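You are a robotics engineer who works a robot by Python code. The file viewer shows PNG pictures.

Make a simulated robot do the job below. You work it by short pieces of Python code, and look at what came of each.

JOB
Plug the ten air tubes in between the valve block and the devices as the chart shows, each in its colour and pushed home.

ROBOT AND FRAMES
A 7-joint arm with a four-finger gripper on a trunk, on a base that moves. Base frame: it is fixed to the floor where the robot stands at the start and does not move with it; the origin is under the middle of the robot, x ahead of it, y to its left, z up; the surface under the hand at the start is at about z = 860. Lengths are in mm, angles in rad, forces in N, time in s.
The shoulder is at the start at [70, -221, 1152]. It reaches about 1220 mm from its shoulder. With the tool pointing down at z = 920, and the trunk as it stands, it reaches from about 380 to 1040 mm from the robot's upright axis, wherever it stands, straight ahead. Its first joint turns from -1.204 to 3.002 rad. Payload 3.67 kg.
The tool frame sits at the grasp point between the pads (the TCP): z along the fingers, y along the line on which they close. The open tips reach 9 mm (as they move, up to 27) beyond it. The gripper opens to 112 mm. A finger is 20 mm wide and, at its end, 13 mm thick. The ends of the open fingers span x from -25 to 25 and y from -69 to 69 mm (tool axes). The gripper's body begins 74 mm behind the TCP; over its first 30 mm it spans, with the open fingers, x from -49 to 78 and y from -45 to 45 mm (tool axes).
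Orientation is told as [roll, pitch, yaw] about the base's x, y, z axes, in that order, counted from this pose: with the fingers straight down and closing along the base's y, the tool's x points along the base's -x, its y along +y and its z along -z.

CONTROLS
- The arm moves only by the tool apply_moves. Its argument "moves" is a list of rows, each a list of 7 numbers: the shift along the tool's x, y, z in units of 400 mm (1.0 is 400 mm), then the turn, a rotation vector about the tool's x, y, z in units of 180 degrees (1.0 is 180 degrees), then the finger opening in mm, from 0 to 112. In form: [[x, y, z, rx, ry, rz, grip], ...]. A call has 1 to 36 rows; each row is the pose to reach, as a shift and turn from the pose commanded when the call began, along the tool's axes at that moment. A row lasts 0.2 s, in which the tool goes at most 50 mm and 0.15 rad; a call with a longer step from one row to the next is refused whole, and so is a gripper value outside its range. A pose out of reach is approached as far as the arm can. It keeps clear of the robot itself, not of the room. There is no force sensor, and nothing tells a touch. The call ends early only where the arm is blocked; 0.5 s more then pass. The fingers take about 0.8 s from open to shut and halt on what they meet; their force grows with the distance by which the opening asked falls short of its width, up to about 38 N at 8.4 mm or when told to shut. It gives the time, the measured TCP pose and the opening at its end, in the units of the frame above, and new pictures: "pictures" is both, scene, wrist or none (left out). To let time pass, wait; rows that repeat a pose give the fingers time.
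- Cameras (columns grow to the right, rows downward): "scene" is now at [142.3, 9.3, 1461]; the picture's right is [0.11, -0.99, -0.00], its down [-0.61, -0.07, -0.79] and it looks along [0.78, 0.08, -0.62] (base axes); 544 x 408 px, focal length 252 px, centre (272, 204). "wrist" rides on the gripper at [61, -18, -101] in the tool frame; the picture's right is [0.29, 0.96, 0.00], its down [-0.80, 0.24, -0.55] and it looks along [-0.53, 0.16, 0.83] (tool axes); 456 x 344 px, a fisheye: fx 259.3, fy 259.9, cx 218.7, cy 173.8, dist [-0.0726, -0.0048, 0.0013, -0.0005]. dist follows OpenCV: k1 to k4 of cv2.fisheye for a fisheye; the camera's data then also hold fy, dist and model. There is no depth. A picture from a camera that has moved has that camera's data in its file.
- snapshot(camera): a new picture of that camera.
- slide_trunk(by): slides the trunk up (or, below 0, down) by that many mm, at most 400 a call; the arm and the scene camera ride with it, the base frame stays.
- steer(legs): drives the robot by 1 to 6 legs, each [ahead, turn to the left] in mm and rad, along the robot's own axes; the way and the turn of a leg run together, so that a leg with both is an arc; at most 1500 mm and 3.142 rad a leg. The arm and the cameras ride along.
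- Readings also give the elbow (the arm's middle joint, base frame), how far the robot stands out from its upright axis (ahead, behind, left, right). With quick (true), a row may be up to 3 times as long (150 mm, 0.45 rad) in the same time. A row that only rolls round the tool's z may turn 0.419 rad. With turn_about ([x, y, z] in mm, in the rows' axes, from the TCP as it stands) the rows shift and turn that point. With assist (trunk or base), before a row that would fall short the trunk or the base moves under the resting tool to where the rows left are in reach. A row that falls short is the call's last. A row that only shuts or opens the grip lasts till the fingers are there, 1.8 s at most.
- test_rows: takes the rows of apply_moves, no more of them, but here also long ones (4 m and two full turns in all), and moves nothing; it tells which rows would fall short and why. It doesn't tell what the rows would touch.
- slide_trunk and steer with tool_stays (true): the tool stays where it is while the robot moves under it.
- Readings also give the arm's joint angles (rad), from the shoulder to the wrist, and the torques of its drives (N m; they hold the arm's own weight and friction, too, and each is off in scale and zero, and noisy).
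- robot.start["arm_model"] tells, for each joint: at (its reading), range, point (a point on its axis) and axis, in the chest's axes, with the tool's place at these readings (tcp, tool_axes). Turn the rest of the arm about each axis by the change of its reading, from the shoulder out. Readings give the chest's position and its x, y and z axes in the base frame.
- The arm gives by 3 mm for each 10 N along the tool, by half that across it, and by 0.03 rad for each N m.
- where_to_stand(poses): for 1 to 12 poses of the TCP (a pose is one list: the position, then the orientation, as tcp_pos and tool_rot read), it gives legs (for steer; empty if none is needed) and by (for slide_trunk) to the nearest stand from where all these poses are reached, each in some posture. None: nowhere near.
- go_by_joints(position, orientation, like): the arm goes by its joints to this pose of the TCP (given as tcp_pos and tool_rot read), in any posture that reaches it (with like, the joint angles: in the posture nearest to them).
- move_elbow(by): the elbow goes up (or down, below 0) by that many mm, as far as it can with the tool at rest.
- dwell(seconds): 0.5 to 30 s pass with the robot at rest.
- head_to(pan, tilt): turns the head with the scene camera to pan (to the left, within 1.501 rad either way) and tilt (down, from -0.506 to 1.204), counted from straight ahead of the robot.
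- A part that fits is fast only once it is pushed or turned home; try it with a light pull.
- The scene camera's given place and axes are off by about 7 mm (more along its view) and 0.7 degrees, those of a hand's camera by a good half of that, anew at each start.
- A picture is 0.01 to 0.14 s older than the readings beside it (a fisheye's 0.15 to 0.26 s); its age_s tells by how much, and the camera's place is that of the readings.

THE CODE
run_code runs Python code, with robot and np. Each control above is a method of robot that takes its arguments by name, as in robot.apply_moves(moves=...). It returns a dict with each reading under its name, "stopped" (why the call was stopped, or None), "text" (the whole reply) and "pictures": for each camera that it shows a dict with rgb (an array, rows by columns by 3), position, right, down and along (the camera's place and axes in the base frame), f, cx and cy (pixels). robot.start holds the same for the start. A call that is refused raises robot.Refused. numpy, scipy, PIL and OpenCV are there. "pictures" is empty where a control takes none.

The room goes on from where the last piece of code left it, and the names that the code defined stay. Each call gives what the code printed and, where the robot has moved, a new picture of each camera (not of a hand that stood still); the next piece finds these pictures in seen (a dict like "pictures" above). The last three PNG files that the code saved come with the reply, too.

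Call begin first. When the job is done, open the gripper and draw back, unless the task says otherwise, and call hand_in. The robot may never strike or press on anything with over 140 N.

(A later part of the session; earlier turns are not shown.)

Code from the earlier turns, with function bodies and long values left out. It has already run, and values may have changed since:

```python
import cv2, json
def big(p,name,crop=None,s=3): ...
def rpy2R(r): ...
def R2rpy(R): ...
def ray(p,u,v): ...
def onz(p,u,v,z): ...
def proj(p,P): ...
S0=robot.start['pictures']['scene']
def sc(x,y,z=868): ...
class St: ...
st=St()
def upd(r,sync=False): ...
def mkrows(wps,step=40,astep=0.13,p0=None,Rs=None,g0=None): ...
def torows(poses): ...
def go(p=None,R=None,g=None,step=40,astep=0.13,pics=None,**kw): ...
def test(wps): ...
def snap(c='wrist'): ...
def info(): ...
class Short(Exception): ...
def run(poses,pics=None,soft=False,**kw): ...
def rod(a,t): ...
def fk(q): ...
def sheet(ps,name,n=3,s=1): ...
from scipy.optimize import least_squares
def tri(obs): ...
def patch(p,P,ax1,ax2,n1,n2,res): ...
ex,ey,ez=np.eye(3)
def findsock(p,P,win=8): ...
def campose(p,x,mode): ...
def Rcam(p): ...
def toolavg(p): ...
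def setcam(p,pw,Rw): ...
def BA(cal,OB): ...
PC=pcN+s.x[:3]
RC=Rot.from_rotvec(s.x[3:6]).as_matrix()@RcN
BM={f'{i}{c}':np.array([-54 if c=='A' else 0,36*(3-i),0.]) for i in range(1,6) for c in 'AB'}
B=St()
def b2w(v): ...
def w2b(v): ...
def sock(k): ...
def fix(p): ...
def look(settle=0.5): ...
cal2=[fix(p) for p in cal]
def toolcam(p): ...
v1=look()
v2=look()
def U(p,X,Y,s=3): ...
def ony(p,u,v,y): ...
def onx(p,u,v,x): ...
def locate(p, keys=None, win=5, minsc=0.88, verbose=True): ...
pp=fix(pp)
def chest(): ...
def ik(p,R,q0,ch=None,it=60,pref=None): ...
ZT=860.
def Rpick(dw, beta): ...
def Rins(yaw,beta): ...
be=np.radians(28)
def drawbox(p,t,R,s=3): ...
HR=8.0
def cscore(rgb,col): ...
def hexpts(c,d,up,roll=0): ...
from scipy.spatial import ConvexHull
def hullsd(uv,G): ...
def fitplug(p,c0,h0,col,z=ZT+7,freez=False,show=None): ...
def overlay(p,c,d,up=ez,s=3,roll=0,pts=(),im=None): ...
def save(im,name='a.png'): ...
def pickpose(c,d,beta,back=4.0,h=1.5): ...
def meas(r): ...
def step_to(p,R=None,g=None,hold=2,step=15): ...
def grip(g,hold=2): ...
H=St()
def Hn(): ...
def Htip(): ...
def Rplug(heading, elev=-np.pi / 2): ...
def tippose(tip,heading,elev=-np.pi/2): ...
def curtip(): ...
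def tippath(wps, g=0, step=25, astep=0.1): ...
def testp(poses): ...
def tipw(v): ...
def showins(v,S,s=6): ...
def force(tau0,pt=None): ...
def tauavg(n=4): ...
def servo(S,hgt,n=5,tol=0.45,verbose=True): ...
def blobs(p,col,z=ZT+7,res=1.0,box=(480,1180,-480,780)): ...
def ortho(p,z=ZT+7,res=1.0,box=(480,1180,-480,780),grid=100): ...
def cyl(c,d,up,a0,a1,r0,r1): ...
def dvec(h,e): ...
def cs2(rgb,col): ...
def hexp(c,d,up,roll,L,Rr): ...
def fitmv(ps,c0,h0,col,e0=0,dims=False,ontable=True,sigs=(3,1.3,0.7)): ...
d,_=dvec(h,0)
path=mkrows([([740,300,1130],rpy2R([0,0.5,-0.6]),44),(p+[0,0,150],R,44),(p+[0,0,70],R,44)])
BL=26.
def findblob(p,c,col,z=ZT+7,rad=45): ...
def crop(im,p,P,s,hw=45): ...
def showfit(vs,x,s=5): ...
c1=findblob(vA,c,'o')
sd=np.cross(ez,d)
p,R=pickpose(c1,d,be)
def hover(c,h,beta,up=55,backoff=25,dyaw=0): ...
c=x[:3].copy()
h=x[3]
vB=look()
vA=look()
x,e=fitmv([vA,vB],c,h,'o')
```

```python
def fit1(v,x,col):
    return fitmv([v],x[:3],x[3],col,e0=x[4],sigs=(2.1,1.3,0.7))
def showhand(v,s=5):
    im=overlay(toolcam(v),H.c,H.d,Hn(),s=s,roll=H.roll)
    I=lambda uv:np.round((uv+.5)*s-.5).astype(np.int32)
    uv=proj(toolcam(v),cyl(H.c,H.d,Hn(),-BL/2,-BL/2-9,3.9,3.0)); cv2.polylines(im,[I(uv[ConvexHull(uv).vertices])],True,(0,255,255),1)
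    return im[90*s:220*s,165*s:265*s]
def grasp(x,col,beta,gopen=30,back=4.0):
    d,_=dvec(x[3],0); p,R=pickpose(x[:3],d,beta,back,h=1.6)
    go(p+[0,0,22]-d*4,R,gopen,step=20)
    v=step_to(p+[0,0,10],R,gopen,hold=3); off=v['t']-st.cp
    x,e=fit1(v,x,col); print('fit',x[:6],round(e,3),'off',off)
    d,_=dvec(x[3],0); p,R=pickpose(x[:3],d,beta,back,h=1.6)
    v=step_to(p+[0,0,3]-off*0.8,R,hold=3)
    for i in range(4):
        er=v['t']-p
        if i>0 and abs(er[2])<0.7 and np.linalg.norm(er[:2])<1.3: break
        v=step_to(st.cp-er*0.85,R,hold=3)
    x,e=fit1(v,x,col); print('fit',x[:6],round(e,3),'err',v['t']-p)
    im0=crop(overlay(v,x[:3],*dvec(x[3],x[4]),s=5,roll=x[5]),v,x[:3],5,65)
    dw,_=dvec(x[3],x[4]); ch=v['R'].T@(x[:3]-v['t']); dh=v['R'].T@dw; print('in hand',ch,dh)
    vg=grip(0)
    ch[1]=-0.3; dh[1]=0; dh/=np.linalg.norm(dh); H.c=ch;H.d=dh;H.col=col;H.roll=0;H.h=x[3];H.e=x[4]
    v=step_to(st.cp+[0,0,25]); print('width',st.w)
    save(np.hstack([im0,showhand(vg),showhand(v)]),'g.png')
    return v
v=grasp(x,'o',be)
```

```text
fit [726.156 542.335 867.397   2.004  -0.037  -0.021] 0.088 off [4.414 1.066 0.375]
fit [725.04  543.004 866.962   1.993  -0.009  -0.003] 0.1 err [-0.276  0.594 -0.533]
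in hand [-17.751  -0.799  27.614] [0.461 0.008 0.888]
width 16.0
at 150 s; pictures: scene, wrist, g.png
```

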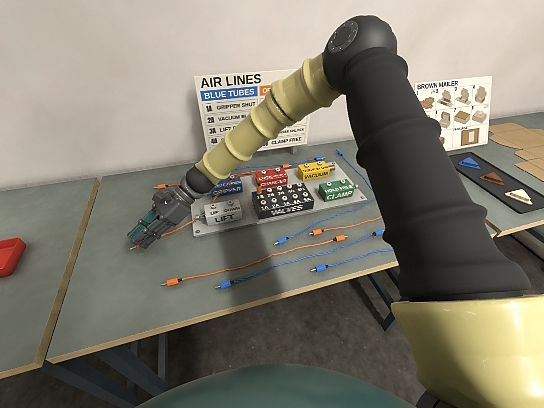

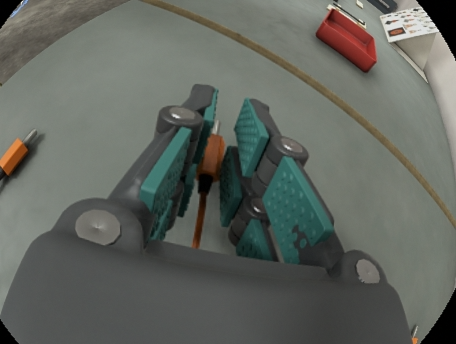

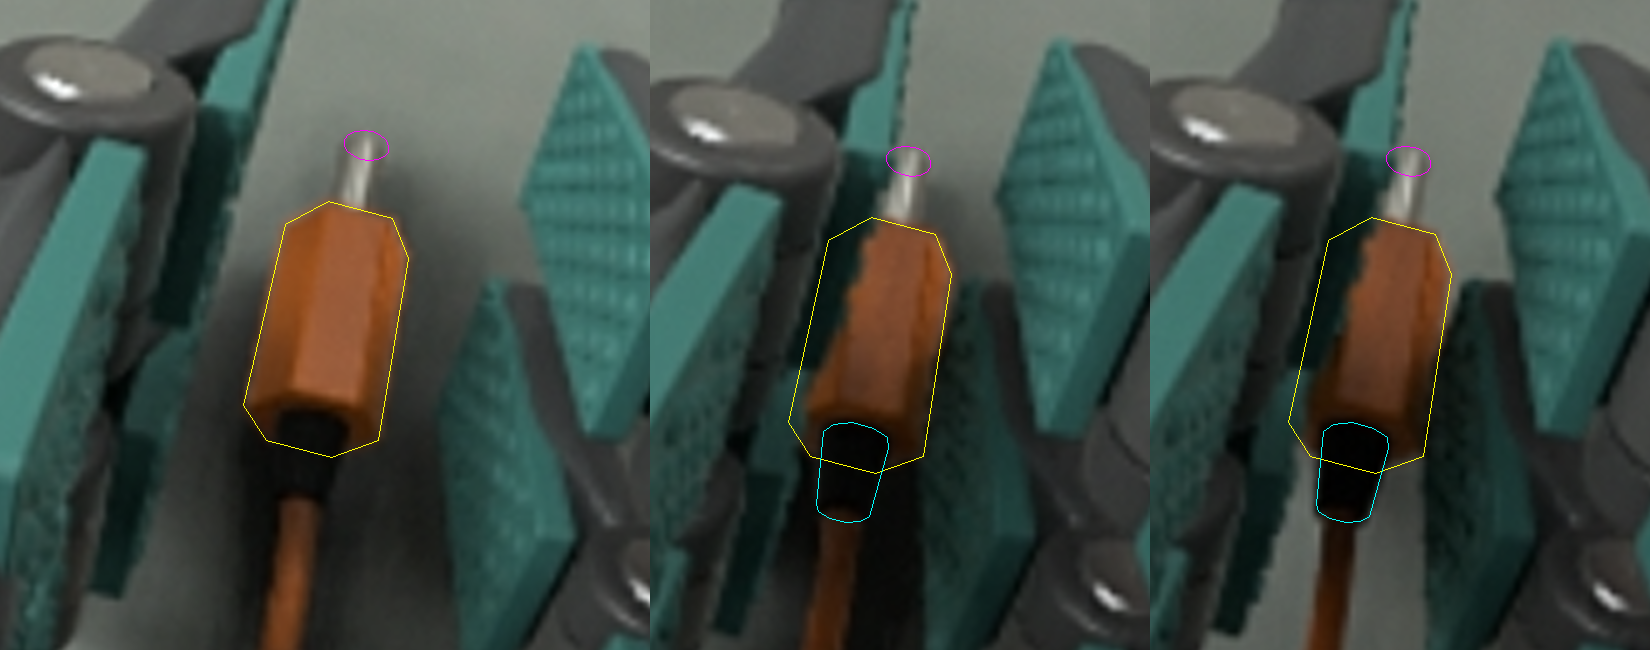

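```python
S=sock('OPEN'); t0=curtip(); hd=np.radians(135)
path=tippath([(t0,H.h,H.e),([790,470,990],H.h,-0.7),([880,400,1010],H.h,-np.pi/2)])
print(testp(path)); run(path); s1=snap('scene')
path=tippath([(curtip(),H.h,-np.pi/2),(S+[0,0,60],hd,-np.pi/2),(S+[0,0,15],hd,-np.pi/2)])
print(testp(path)); run(path); v=locate(look()); info(); s2=snap('scene')
print(tipw(v)-S)
big(np.hstack([s1['rgb'][100:280,130:370],s2['rgb'][100:280,130:370]]),'b.png',None,3); save(showins(v,S,5))
```

```text
every row is in reach
every row is in reach
locate ['1A', '2A', '5B', 'UNLOCK', 'LOCK', 'SHUT'] dx [-0.2 -0.6 -0.3] [ 0.001 -0.     0.   ] px 0.09
t 159.2 p [928.2 277.3 979.1] err [-0.3  1.4  0.7] rerr [ 0.002  0.003 -0.004] w 16.0 q [ 2.293  0.042  0.531  1.625 -1.18  -0.929  1.943]
[-0.688  0.998 14.925]
at 159 s; pictures: scene, wrist, b.png, a.png
```

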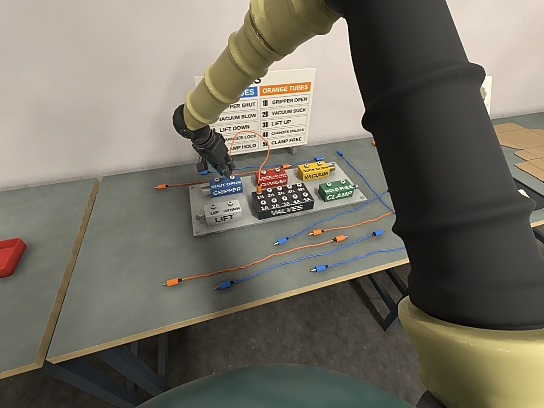

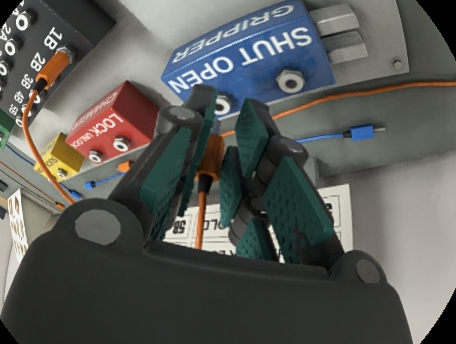

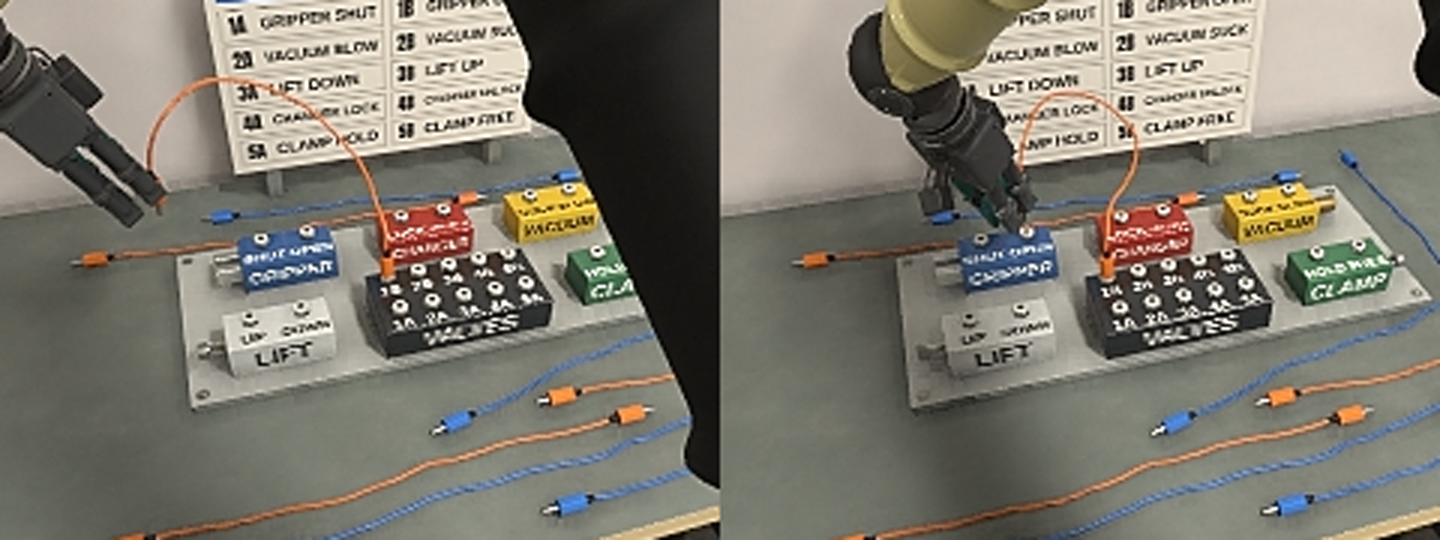

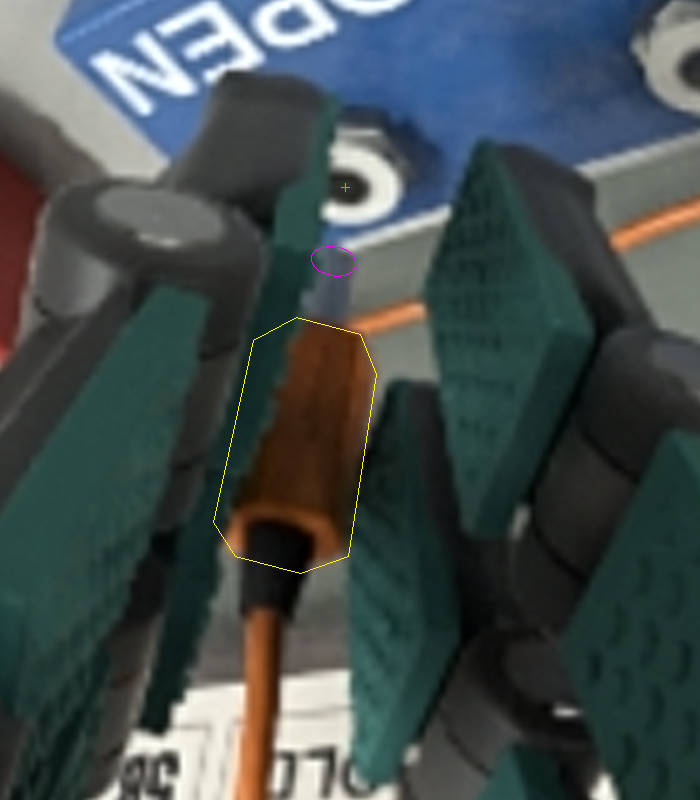

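```python
def insert(key,off=(0,0,0),pull=True):
    S=sock(key)+np.array(off,float)
    v,e=servo(S,3,n=6)
    if np.hypot(*e[:2])>0.9: print('not aligned'); save(showins(v,S,4),'i.png'); return False
    ims=[showins(v,S,3)]
    tau0=tauavg(3); P0=st.cp.copy(); z0=(tipw(v)-S)[2]; ok=False
    H.P0=P0;H.z0=z0;H.tau0=tau0
    for zc in (0.5,-2,-4.5,-7.5,-11,-15,-19,-22,-25,-28,-31):
        v=locate(step_to(P0+[0,0,zc-z0],hold=3),verbose=False); F=force(tau0); e=tipw(v)-S; lag=e[2]-zc
        print(zc,'tip',e.round(1),'lag',round(lag,1),'F',F.round(1),st.w,v['n'])
        if zc==-4.5: ims.append(showins(v,S,3))
        if e[2]>-6.5 and lag>3.2: print('MISSED'); break
        if e[2]<-15.0 and lag>7.5: ok=True; break
        if lag>14 or np.linalg.norm(F)>32: print('HARD'); break
    ims.append(showins(v,S,3)); H.depth=e[2]
    if ok and pull:
        step_to(P0+[0,0,H.depth-z0],hold=1)
        v=locate(step_to(P0+[0,0,H.depth+4.5-z0],hold=3),verbose=False); e=tipw(v)-S
        print('pull: tip',e.round(1),'F',force(tau0).round(1)); ok=e[2]<H.depth+0.8
    step_to(P0+[0,0,H.depth-z0-(0.5 if ok else -0.0)],hold=2)
    save(np.hstack(ims),'i.png'); print('OK' if ok else 'NOT OK')
    return ok
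def release(key,g=24,out=(45,45)):
    S=sock(key); n=st.cR@Hn(); hv=np.array([n[0],n[1],0]); hv/=np.linalg.norm(hv)
    grip(g)
    step_to(st.cp+hv*5+[0,0,10],hold=0); v=locate(step_to(st.cp+hv*15+[0,0,16],hold=3),verbose=False)
    im=overlay(v,S+[0,0,BL/2],-ez,hv,s=3); save(im[100:800,300:1100],'r.png')
    return hv
ok=insert('OPEN')
if ok: hv=release('OPEN')
```

```text
servo 6 [-0.69  1.15 12.09]
servo 4 [-0.02 -0.62  2.02]
servo 4 [0.49 0.08 0.06]
servo 4 [0.48 0.08 0.11]
servo 4 [-0.17 -0.05 -0.41]
0.5 tip [0.4 0.7 1. ] lag 0.5 F [ 0.2 -0.2 -0.4] 16.0 4
-2 tip [ 0.8  0.3 -1.4] lag 0.6 F [ 0.3 -0.7 -0.7] 16.0 4
-4.5 tip [ 1.  -0.7 -4.1] lag 0.4 F [ 3.1 -0.2  0.6] 16.0 3
-7.5 tip [ 1.3 -0.7 -5.9] lag 1.6 F [ 0.  -1.7  4.3] 16.0 3
-11 tip [ 1.  -0.5 -9.4] lag 1.6 F [ 1.9 -0.6  4.7] 16.0 3
-15 tip [  1.2  -0.6 -10.8] lag 4.2 F [0.5 0.  7.6] 16.0 3
-19 tip [  1.1  -0.6 -12.4] lag 6.6 F [-0.8 -1.9 10.6] 16.0 3
-22 tip [  1.2  -0.6 -16.6] lag 5.4 F [ 0.7 -0.9  9.9] 16.0 3
-25 tip [  1.1  -0.5 -16.5] lag 8.5 F [ 1.  -1.5 16.1] 16.0 3
pull: tip [  1.1  -0.4 -16.1] F [ -0.1  -2.  -10.8]
OK
at 180 s; pictures: scene, wrist, i.png, r.png
```

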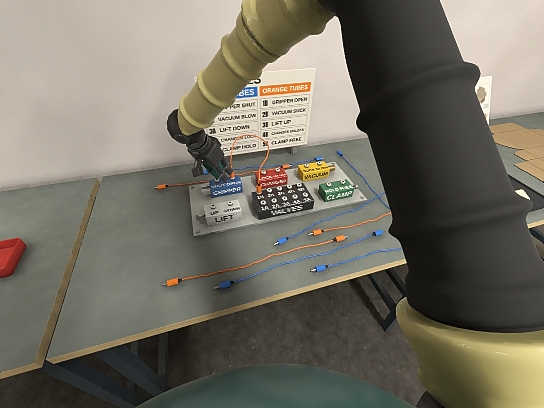

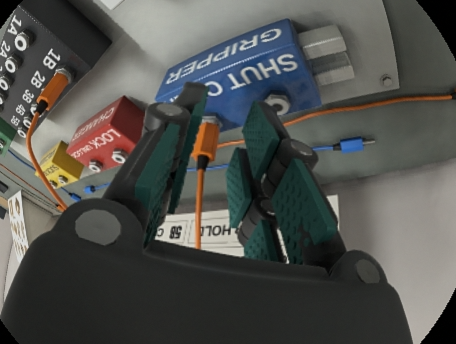

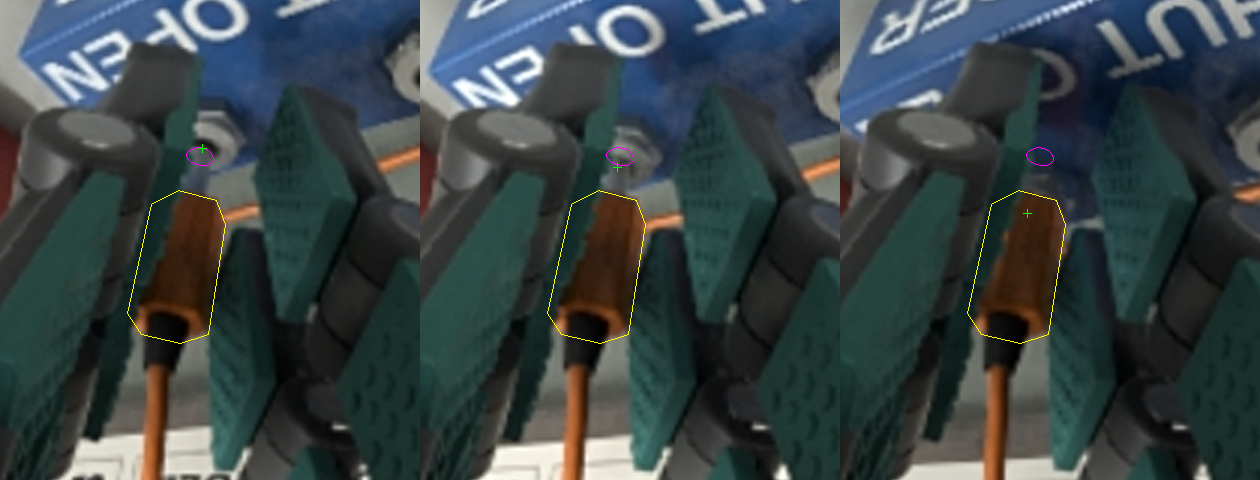

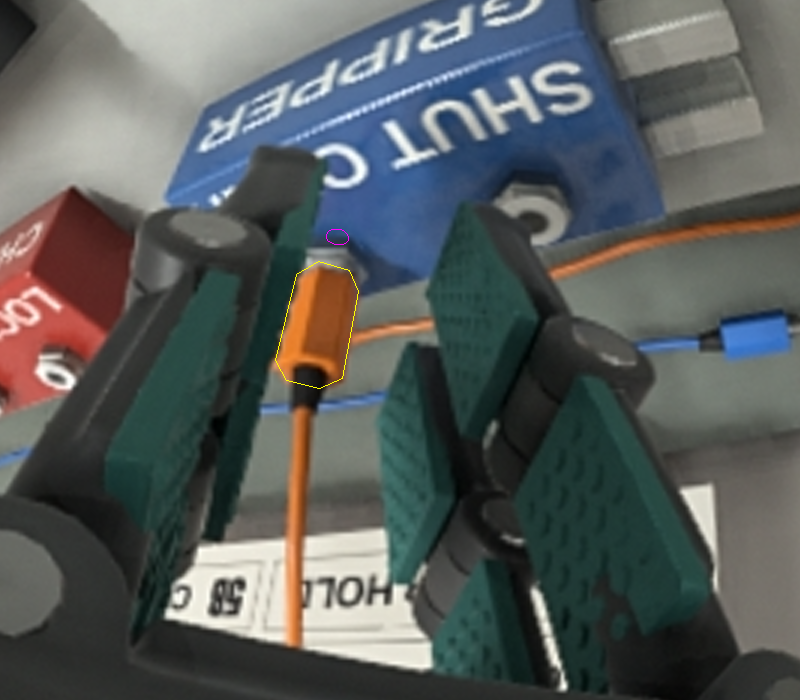

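```python
go(st.cp+hv*50+[0,0,30]); go([740,380,1080]); go([680,250,1120],rpy2R([0,-0.6,0]),g=112); va=look()
go([640,-150,1050],rpy2R([0,-0.9,0.8])); vb=look(); s1=snap('scene')
sheet([va,vb],'a.png',2,1.5); big(s1,'b.png',(100,60,400,300),4)
```

```text
at 191 s; pictures: scene, wrist, a.png, b.png
```

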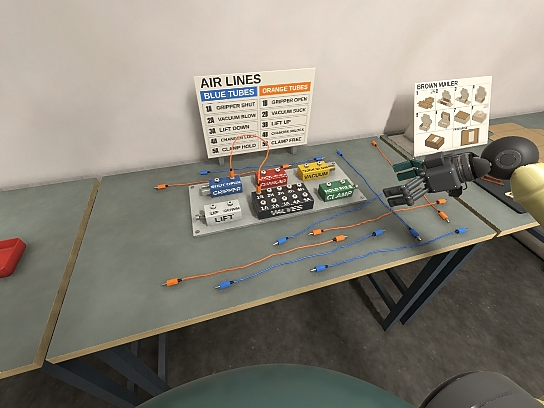

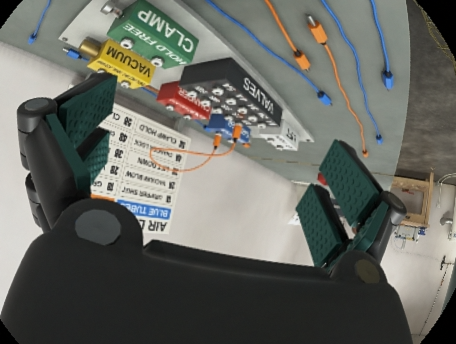

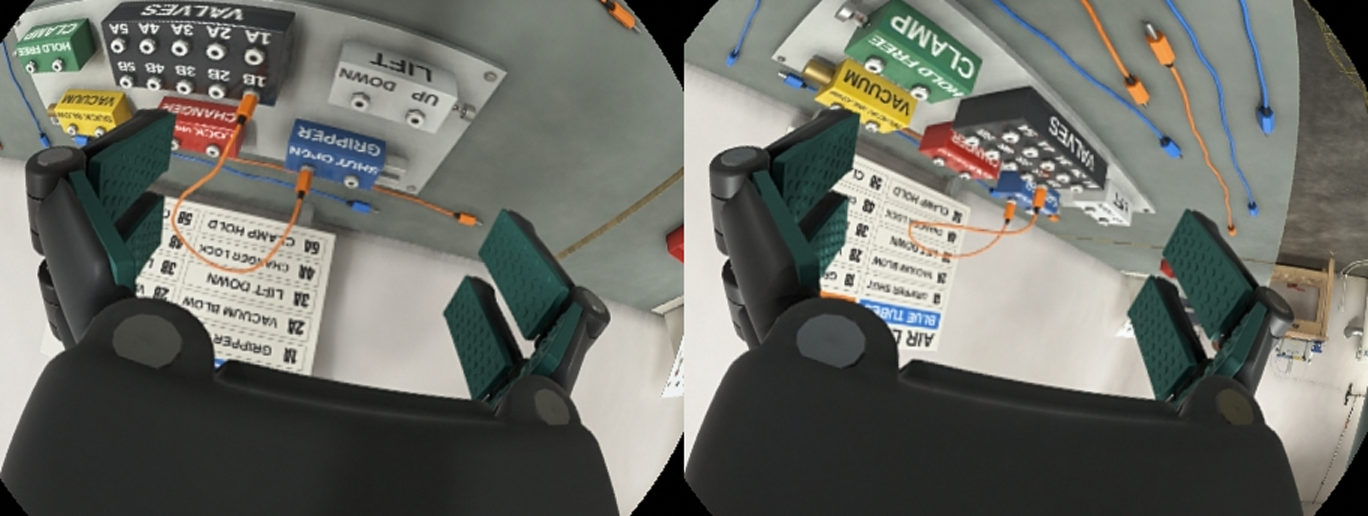

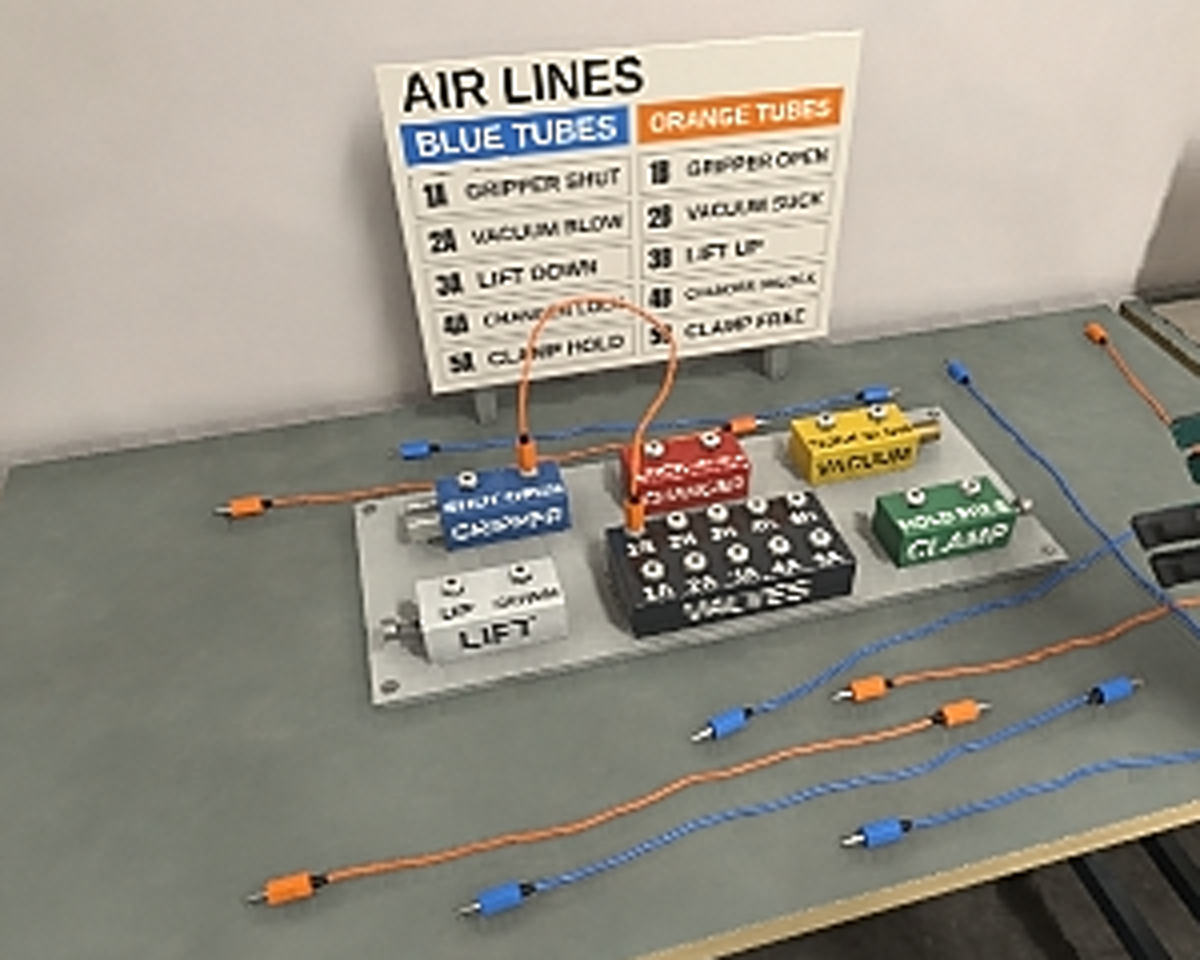

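```python
def fingermask(v):
    f=v['rgb'].astype(int); m=np.zeros(f.shape[:2],np.uint8)
    cv2.fillPoly(m,[np.array([(0,344),(0,290),(20,250),(42,228),(26,190),(14,105),(40,93),(95,68),(122,72),(114,165),(100,196),(130,205),(148,238),(312,258),(292,208),(310,180),(316,165),(333,136),(352,142),(388,188),(410,205),(398,232),(386,262),(390,280),(405,290),(420,344)])],1)
    yy,xx=np.mgrid[:344,:456]; m[np.hypot(xx-219,yy-174)>245]=1
    return m
def mosaic(vs,box,z=ZT+3,res=0.7):
    acc=None
    for v in vs:
        cx,cy=(box[0]+box[1])/2,(box[2]+box[3])/2
        im,uv=patch(v,np.array([cx,cy,z]),-ey,-ex,int((box[3]-box[2])/res),int((box[1]-box[0])/res),res)
        dt=cv2.distanceTransform(np.pad(1-fingermask(v),1),cv2.DIST_L2,3)[1:-1,1:-1]
        w=cv2.remap(dt,uv[...,0].copy(),uv[...,1].copy(),cv2.INTER_LINEAR,borderValue=0)
        X=cx-(np.arange(im.shape[0])-(im.shape[0]-1)/2)*res; Y=cy-(np.arange(im.shape[1])-(im.shape[1]-1)/2)*res
        dist=np.hypot(X[:,None]-v['position'][0],Y[None,:]-v['position'][1])
        w=(w>1)/(dist+50)
        if acc is None: acc=im.copy(); W=w
        else: m=w>W; acc[m]=im[m]; W=np.maximum(W,w)
    for x in range(int(np.ceil(box[0]/100))*100,box[1],100):
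        vv=int((box[1]-x)/res); cv2.putText(acc,str(x),(2,vv+4),0,0.45,(255,255,0))
        for y in range(int(np.ceil(box[2]/100))*100,box[3],100): cv2.drawMarker(acc,(int((box[3]-y)/res),vv),(255,255,255),cv2.MARKER_CROSS,7,1)
    for y in range(int(np.ceil(box[2]/100))*100,box[3],100): cv2.putText(acc,str(y),(int((box[3]-y)/res)-14,acc.shape[0]-5),0,0.45,(255,255,0))
    return acc
sv=[]
for P in ([880,-290,1020],[740,-350,1000],[740,-200,1000],[690,-30,1000],[670,150,1000],[670,350,1000]):
    go(P,rpy2R([0,0.25,0])); sv.append(look())
save(mosaic(sv,(500,950,-480,560)),'a.png')
big(np.hstack([patch(sv[2],np.array([x_,y_,864]),-ey,-ex,200,200,0.3)[0] for x_,y_ in [(778,-225),(695,-238)]]+[patch(sv[1],np.array([695,-385,864]),-ey,-ex,200,200,0.3)[0]]),'b.png',None,1.5)
```

```text
at 206 s; pictures: scene, wrist, a.png, b.png
```

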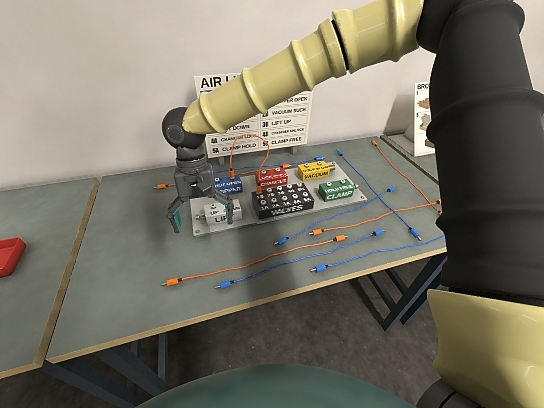

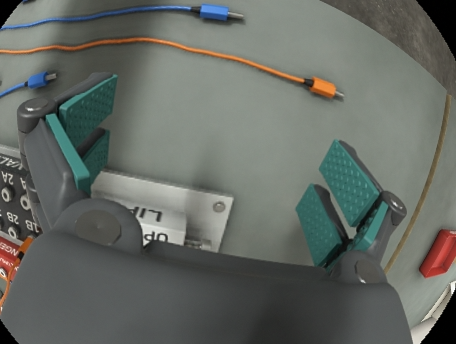

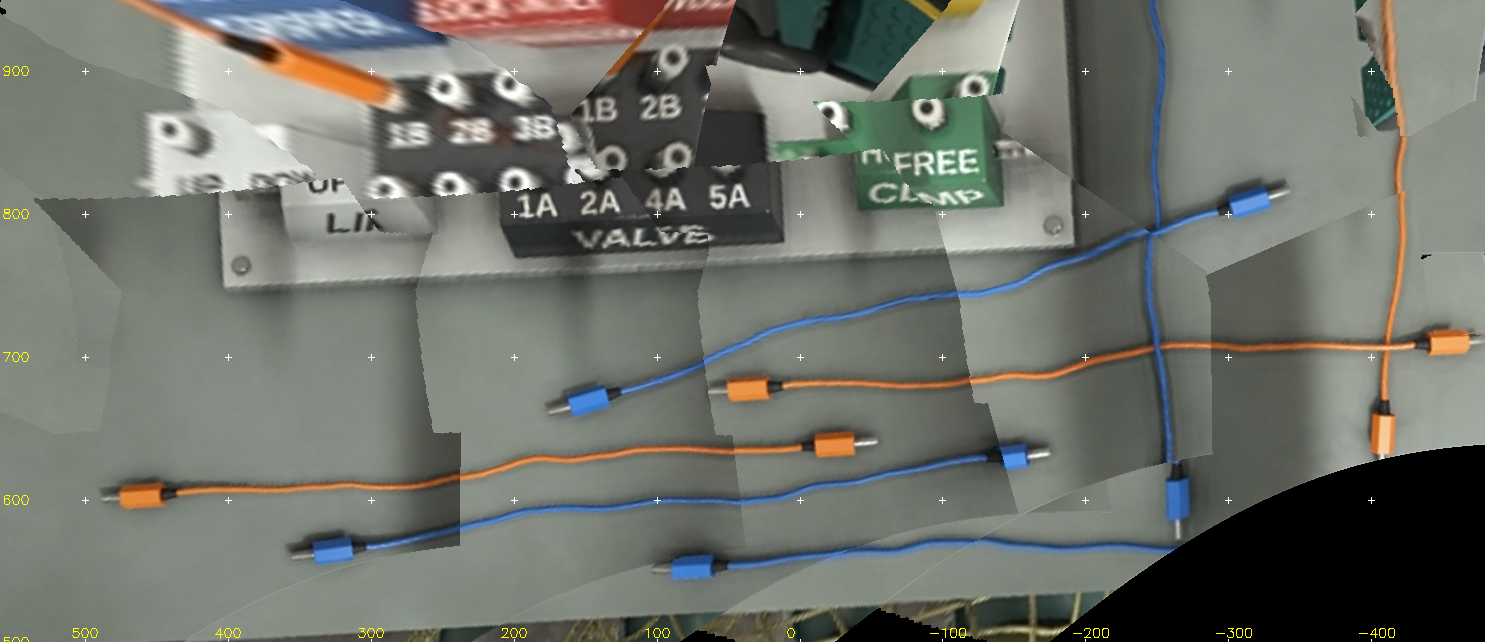

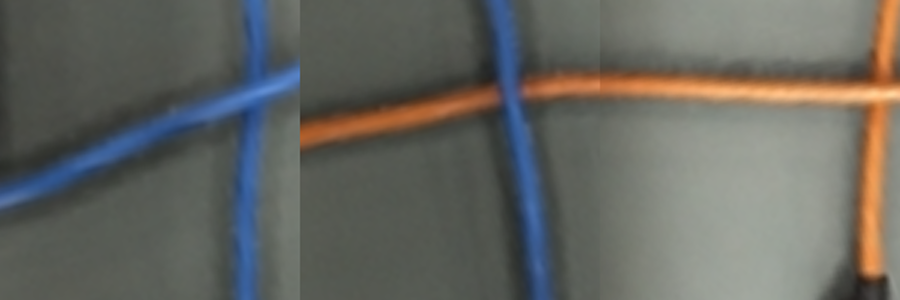

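```python
def U2(p,X,Y,x0,y0,s): return (p,x0+(X+.5)/s-.5,y0+(Y+.5)/s-.5)
# chart corners from two scene views
for n,a,b in [('TL',(526,52),(377,66)),('TR',(975,66),(862,31)),('BL',(560,336),(434,394)),('BR',(938,350),(827,338))]:
    P=tri([U2(S0,*a,80,80,4),U2(s1,*b,100,60,4)]); print(n,P.round(),w2b(P).round())
print('BL wrist',w2b(tri([U(cal2[2],917,552),U(pp,906,697)])))
def tubepts(vs,col,box,res=4):
    g=np.stack(np.meshgrid(*[np.arange(box[2*i],box[2*i+1],res) for i in range(3)],indexing='ij'),-1).reshape(-1,3).astype(float)
    ok=np.ones(len(g),bool)
    for v,dl in vs:
        f=v['rgb'].astype(float); sc_=(f[...,0]-f[...,2])/(f[...,0]+f[...,2]+20)*(1 if col=='o' else -1)
        m=cv2.dilate((sc_>0.2).astype(np.uint8),np.ones((dl,dl),np.uint8))
        uv=np.round(proj(v,g)).astype(int); ins=(uv[:,0]>=0)&(uv[:,0]<m.shape[1])&(uv[:,1]>=0)&(uv[:,1]<m.shape[0])
        o=np.zeros(len(g),bool); o[ins]=m[uv[ins,1],uv[ins,0]]>0; ok&=o
    return g[ok]
P=tubepts([(va,3),(vb,3)],'o',(800,1100,0,350,960,1160))
Pb=np.array([w2b(p) for p in P])
for z in range(40,240,20):
    m=(Pb[:,2]>=z)&(Pb[:,2]<z+20)
    if m.any(): print(z,Pb[m][::max(1,m.sum()//6)].round().tolist())
```

```text
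TL [1093.  336. 1213.] [252. 216. 295.]
TR [1125.  -74. 1204.] [ 262. -196.  286.]
BL [1094.  343.  918.] [254. 223.  -0.]
BR [1124.  -71.  907.] [ 262. -192.  -11.]
BL wrist [264.443 210.802  -9.26 ]
40 [[-51.0, -49.0, 58.0], [-22.0, 42.0, 50.0], [-6.0, -99.0, 42.0], [18.0, 40.0, 58.0], [52.0, 70.0, 42.0], [159.0, 136.0, 58.0]]
60 [[-55.0, -56.0, 62.0], [-42.0, -37.0, 70.0], [-19.0, 30.0, 66.0], [6.0, 36.0, 70.0], [46.0, 46.0, 70.0], [89.0, 24.0, 70.0], [156.0, 0.0, 78.0]]
80 [[-57.0, -92.0, 98.0], [-47.0, -45.0, 90.0], [-37.0, -17.0, 82.0], [46.0, 42.0, 90.0], [176.0, 7.0, 90.0], [216.0, 77.0, 98.0], [248.0, 72.0, 94.0]]
100 [[-56.0, -60.0, 102.0], [137.0, 25.0, 110.0], [162.0, 44.0, 114.0], [176.0, 75.0, 114.0], [186.0, 39.0, 106.0], [199.0, 50.0, 106.0], [224.0, 69.0, 102.0]]
at 206 s; pictures: none, as the robot has not moved
```

```python
done={'1B':'o','OPEN':'o'}
BOX={'plate':(-94,160,-300,300,-60,-46),'valves':(-83,15,-95,95,-60,-10),'lift':(-60,-10,150,250,-60,-10),'clamp':(-60,-10,-250,-150,-60,-10),
'gripper':(70,120,120,255,-60,-10),'changer':(70,120,-50,50,-60,-10),'vacuum':(70,120,-255,-120,-60,-10),'chart':(252,275,-205,222,-60,298),'feet':(222,300,-170,185,-60,-35),'wall':(330,500,-2000,2000,-60,2000)}
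def handpts(g):
    P=[];
    for sy in (-1,1):
        for x_ in (-25,-5,5,25):
            for z_,w in ((26.5,13),(26.5,0),(12,13),(12,0),(0,15),(0,0),(-12,22),(-30,22)): P.append((x_,sy*(g/2+w),z_,0))
        for x_ in (-30,0,30):
            for z_ in (-68,-100,-135): P.append((x_,sy*45,z_,0))
        for z_ in (-78,-130): P.append((-49,sy*25,z_,0))
    P+=[(62,-18,-115,22),(0,0,-160,40),(0,0,-221,52)]
    return np.array(P,float)
def clear(poses,skip=(),extra=None):
    best={}
    for p,R,g in poses:
        hp=handpts(max(g,16)); W=hp[:,:3]@R.T+p; Q=(W-B.o)@rod(ez,B.th); r=hp[:,3]
        ds={'table':(W[:,2]-ZT-r).min()}
        for k,b in BOX.items():
            lo=np.array(b[::2]);hi=np.array(b[1::2]); q=np.maximum(lo-Q,Q-hi)
            ds[k]=(np.linalg.norm(np.maximum(q,0),axis=1)+np.minimum(q.max(1),0)-r).min()
        for k in BM:
            if k in skip: continue
            top=35 if k in done else 0
            q=np.c_[np.linalg.norm(Q[:,:2]-BM[k][:2],axis=1)-8.5,Q[:,2]-top]
            ds['p'+k]=(np.linalg.norm(np.maximum(q,0),axis=1)+np.minimum(q.max(1),0)-r).min()
        for k,v_ in ds.items(): best[k]=min(best.get(k,1e9),v_)
    return {k:round(float(v_),1) for k,v_ in sorted(best.items(),key=lambda a:a[1])[:4] if v_<40}
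def safe_run(path,minc=8,skip=(),force_=False):
    c=clear(path,skip); t=testp(path)
    if t!='every row is in reach' or (c and min(c.values())<minc):
        print('CHECK',t,c)
        if not force_: raise Short('not run')
    return run(path)
def survey(c,h,col,beta,dyaw=0.8,via=(),g=44,up=55):
    c=np.array([c[0],c[1],ZT+7.]); pB,RB=hover(c,h,np.radians(50),up+15,15,dyaw)
    safe_run(mkrows([(p,R,g) for p,R in via]+[(pB+[0,0,50],RB,g),(pB,RB,g)])); vB=look()
    c1=findblob(vB,c,col,rad=30); print('blob',c1)
    if c1 is None: big(vB,'a.png',None,2); raise Short('no plug')
    x,e=fitmv([vB],c1,h,col,sigs=(3,2.1)); c,h=x[:3],x[3]
    safe_run(mkrows([(*hover(c,h,beta,up),g)])); vA=look()
    x,e=fitmv([vA,vB],c,h,col); print('fit',x[:6],round(e,3))
    d,_=dvec(x[3],0); p,R=pickpose(x[:3],d,beta); print('grasp clearance',clear([(p,R,30)]),testp(mkrows([(p,R,30)])))
    save(np.hstack([showfit([vA,vB],x,4),cv2.resize(vA['rgb'],(477,360))]),'a.png')
    return x
x=survey((639,-24),np.radians(-88),'o',be,dyaw=-0.8,via=[([660,150,1050],rpy2R([0,0.2,0.3]))])
```

```text
blob [639.078 -24.574 867.   ]
fit [639.024 -25.43  868.423  -1.526  -0.114  -0.164] 0.084
grasp clearance {'table': 1.5} every row is in reach
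at 212 s; pictures: scene, wrist, a.png
```

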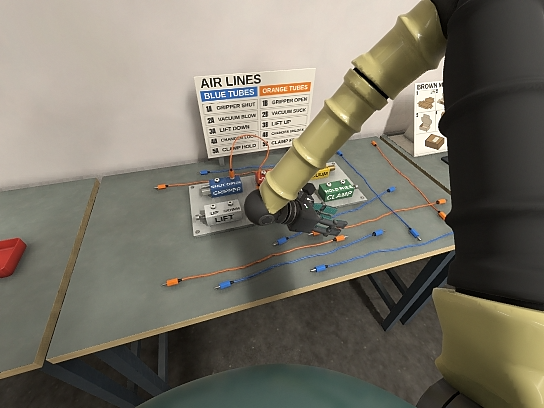

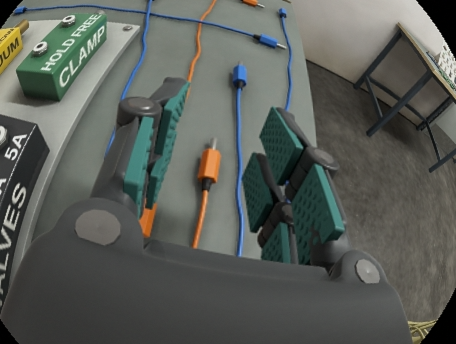

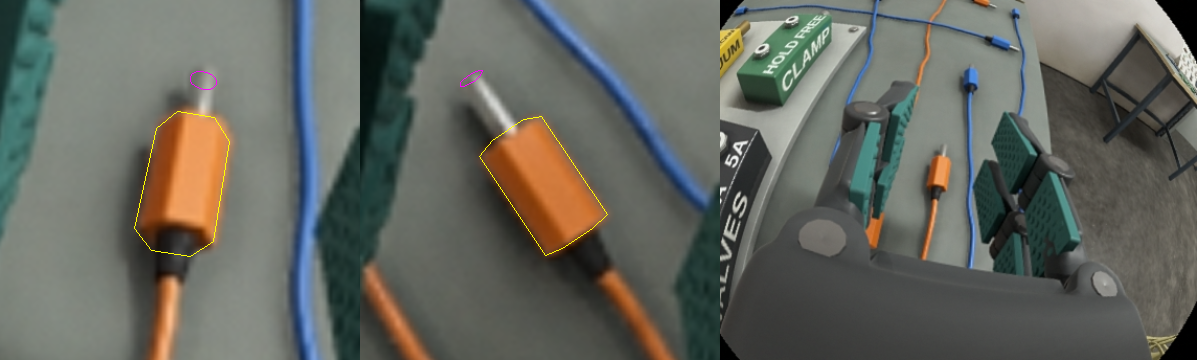

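```python
EW=[6]
def fitmv(ps,c0,h0,col,e0=0,dims=False,ontable=True,sigs=(3,1.3,0.7)):
    Ss=[cs2(p['rgb'],col) for p in ps]; nv=len(ps); x=np.array([*c0,h0,e0,0.0,BOOT[0],HR]+[0.2]*nv+[0,0]*nv+[0]*nv,float)
    for sig in sigs:
        RO=[]; d,up=dvec(x[3],x[4])
        for p,S_ in zip(ps,Ss):
            uv=proj(p,hexp(x[:3],d,up,x[5],BL,x[7])); ub=proj(p,cyl(x[:3],d,up,-BL/2,-BL/2-14,4,4)); al=np.vstack([uv,ub]); m=int(3+3*sig)
            u0,v0=np.maximum(al.min(0).astype(int)-m,0);u1,v1_=np.minimum(al.max(0).astype(int)+m,[S_.shape[1]-1,S_.shape[0]-1])
            G=np.stack(np.meshgrid(np.arange(u0,u1+1),np.arange(v0,v1_+1)),-1).astype(float)
            Sb=cv2.GaussianBlur(S_,(0,0),sig) if sig>1 else S_
            Wt=(hullsd(proj(p,cyl(x[:3],d,up,BL/2,BL/2+16,3,3)),G)>0.7)&(hullsd(uv,G)<2+2*sig)
            if sig<2: Wt|=hullsd(ub,G)<0
            if sig>2: Wt[:]=True
            RO.append((G[Wt],Sb[v0:v1_+1,u0:u1+1][Wt]))
        sg=lambda t:1/(1+np.exp(np.clip(t/(sig*0.65),-30,30)))
        def f(x):
            d,up=dvec(x[3],x[4]); P=hexp(x[:3],d,up,x[5],BL,x[7]); out=[]
            Pb=cyl(x[:3],d,up,-BL/2,-BL/2-x[6],4.0,3.0); Pt=cyl(x[:3],d,up,-BL/2-x[6],-BL/2-x[6]-25,2.2,2.2)
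            for i,(p,(G,T)) in enumerate(zip(ps,RO)):
                o=x[8+nv+2*i:10+nv+2*i]; M=sg(hullsd(proj(p,P)+o,G)-x[8+i])
                behind=(p['position']-x[:3])@d<-BL/2
                bt=sg(hullsd(proj(p,Pb)+o,G)); tb=sg(hullsd(proj(p,Pt)+o+[x[8+3*nv+i],0],G)-x[8+i])
                M=np.maximum(M*(1-bt),tb) if behind else np.maximum(M,tb*(1-bt))
                out.append(M-T)
            zr=ZT+6.9+abs(x[4])*13
            out.append([(x[2]-zr)*(2.0 if ontable else 0.02),x[4]*(EW[0] if sig<2 else 200),x[5]*(2 if sig<2 else 20),(x[6]-BOOT[0])*(0.05 if dims else 30),(x[7]-HR)*30])
            out.append((x[8:8+nv]-0.2)*2); out.append(x[8+nv:8+3*nv]*(0.7 if nv>1 else 10)); out.append(x[8+3*nv:])
            return np.concatenate(out)
        s=least_squares(f,x,x_scale=[1,1,1,.05,.05,.2,1,1]+[1]*(4*nv),max_nfev=25,loss='soft_l1',f_scale=0.35); x=s.x
    return x,np.sqrt(np.mean(s.fun**2))
BOOT=[9.0]
print(fitmv([v1,v2],[722.6,171,867],-np.pi/2,'o',dims=True))
print(fitmv([vA,vB],[725.6,542,867],2.0,'o',dims=True))
vA2=look(); print(fitmv([vA2],[639,-24.5,867],-1.53,'o'))
print(fitmv([vA2,sv[3]],[639,-24.5,867],-1.53,'o',dims=True))
print(fitmv([sv[3],sv[4]],[669,148,867],1.8,'b',dims=True))
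```

```text
(array([722.29 , 171.018, 867.795,  -1.56 ,   0.066,   0.091,   8.77 ,   7.998,   0.14 ,   0.163,   0.468,   0.365,  -0.753,  -0.42 ,   0.393,   0.235]), np.float64(0.07267876242995973))
(array([725.823, 541.565, 867.812,   2.019,   0.07 ,   0.011,   8.587,   8.003,   0.165,   0.375,  -0.202,   0.328,   0.334,  -0.156,   0.704,  -0.108]), np.float64(0.08277613529431802))
(array([638.406, -26.154, 867.318,  -1.492,   0.033,  -0.119,   9.   ,   8.001,   0.02 ,  -0.   ,   0.   ,  -0.175]), np.float64(0.12024805470982614))
(array([638.7  , -25.534, 867.85 ,  -1.487,   0.071,  -0.099,   8.348,   8.002,  -0.052,   0.387,   0.375,  -0.344,   0.503,   0.582,  -0.148,   0.069]), np.float64(0.10271915987655617))
(array([668.348, 147.379, 869.624,   1.882,   0.211,  -0.161,   9.802,   7.999,  -0.661,  -0.044,  -0.209,   0.15 ,   0.112,  -0.146,  -3.958,   0.031]), np.float64(0.17716647951586195))
at 212 s; pictures: scene, wrist
```

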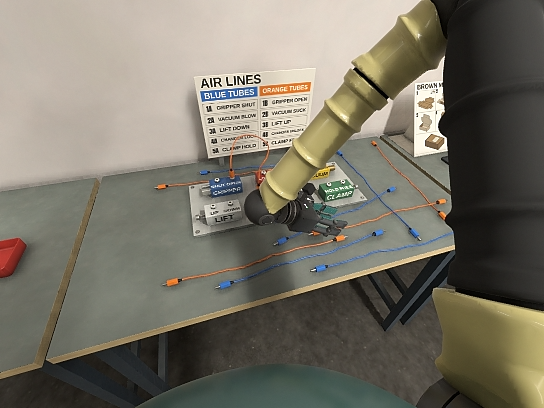

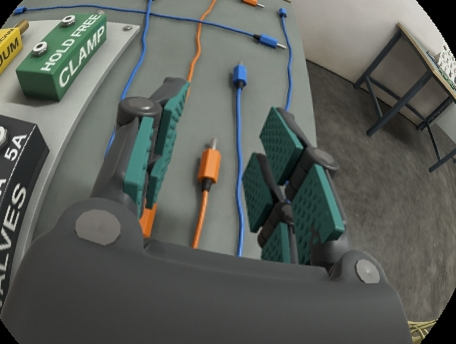

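```python
EW[0]=300; BOOT[0]=8.7
x,e=fitmv([vA2,sv[3]],[639,-24.5,867],-1.53,'o'); print(x[:6],e)
v=grasp(x,'o',be,gopen=24)
```

```text
[638.629 -25.209 866.966  -1.493   0.     -0.126] 0.11013051379913215
fit [638.426 -24.827 867.046  -1.509   0.001  -0.063] 0.102 off [2.072 0.121 1.365]
fit [638.554 -24.693 867.908  -1.495   0.001  -0.022] 0.125 err [-0.774 -0.591  0.176]
in hand [-17.98   -0.994  26.59 ] [ 0.471 -0.012  0.882]
width 15.8
at 219 s; pictures: scene, wrist, g.png
```

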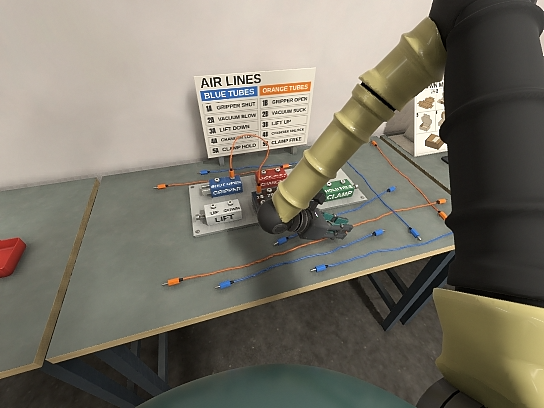

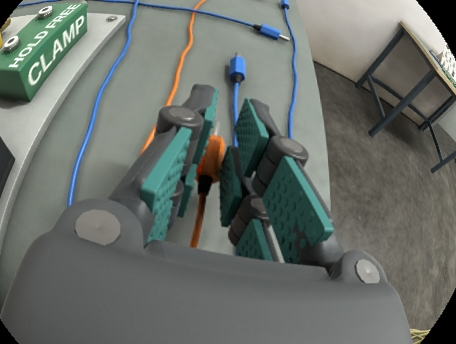

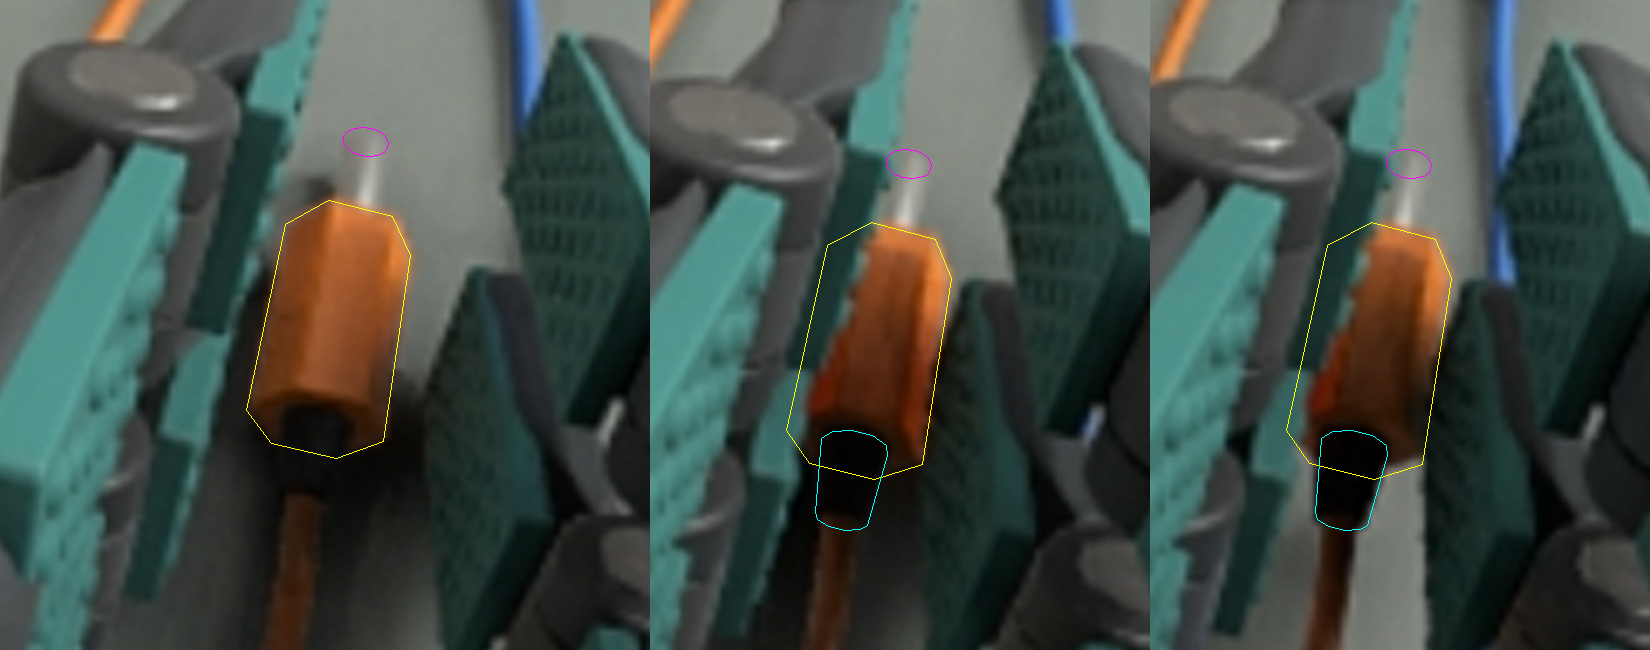

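```python
DN=-np.pi/2
def hvec(h): return np.array([np.cos(h),np.sin(h),0])
def approach(key,hd,wps,back=60,hz=30):
    S=sock(key)
    path=tippath(wps+[(S+hvec(hd)*back+[0,0,hz],hd,DN),(S+[0,0,hz-8],hd,DN),(S+[0,0,12],hd,DN)])
    safe_run(path,minc=4,skip=(key,)); v=locate(look()); info(); print('tip-sock',tipw(v)-S)
    print('home clearance',clear([(*tippose(S-[0,0,16.3],hd),16)],(key,)),'open',clear([(*tippose(S-[0,0,16.3],hd),24)],(key,)))
    s_=snap('scene'); u,w=proj(s_,sock('3B')).astype(int); u=np.clip(u,150,394); w=np.clip(w,120,308)
    a=cv2.resize(s_['rgb'][w-120:w+100,u-150:u+150],None,fx=3,fy=3,interpolation=cv2.INTER_CUBIC)
    b=showins(v,S,4); b=np.vstack([b,np.zeros((20,b.shape[1],3),np.uint8)])
    save(np.hstack([a,b]),'a.png'); H.hd=hd
    return v
t0=curtip()
v=approach('4B',np.radians(-168),[(t0,H.h,0),([660,20,960],H.h,-0.5),([700,70,980],H.h,DN),([740,60,970],np.radians(-168),DN)])
```

```text
locate ['1A', '2A', '3A', '4A', '5A', '5B', 'DOWN', 'UP', 'BLOW', 'SUCK', 'HOLD'] dx [-0.8  0.1 -0. ] [-0.    -0.    -0.001] px 0.07
t 228.3 p [829.   66.7 974.1] err [2.7 1.  0. ] rerr [ 0.003 -0.001  0.004] w 15.8 q [ 2.302  0.901  0.688  2.08  -1.747 -0.81   0.981]
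tip-sock [ 1.351  1.338 12.193]
home clearance {'valves': 2.5, 'p4A': 5.3, 'p5A': 8.8, 'p5B': 10.0} open {'valves': 2.5, 'p4A': 5.4, 'p5B': 7.7, 'p5A': 7.9}
at 228 s; pictures: scene, wrist, a.png
```

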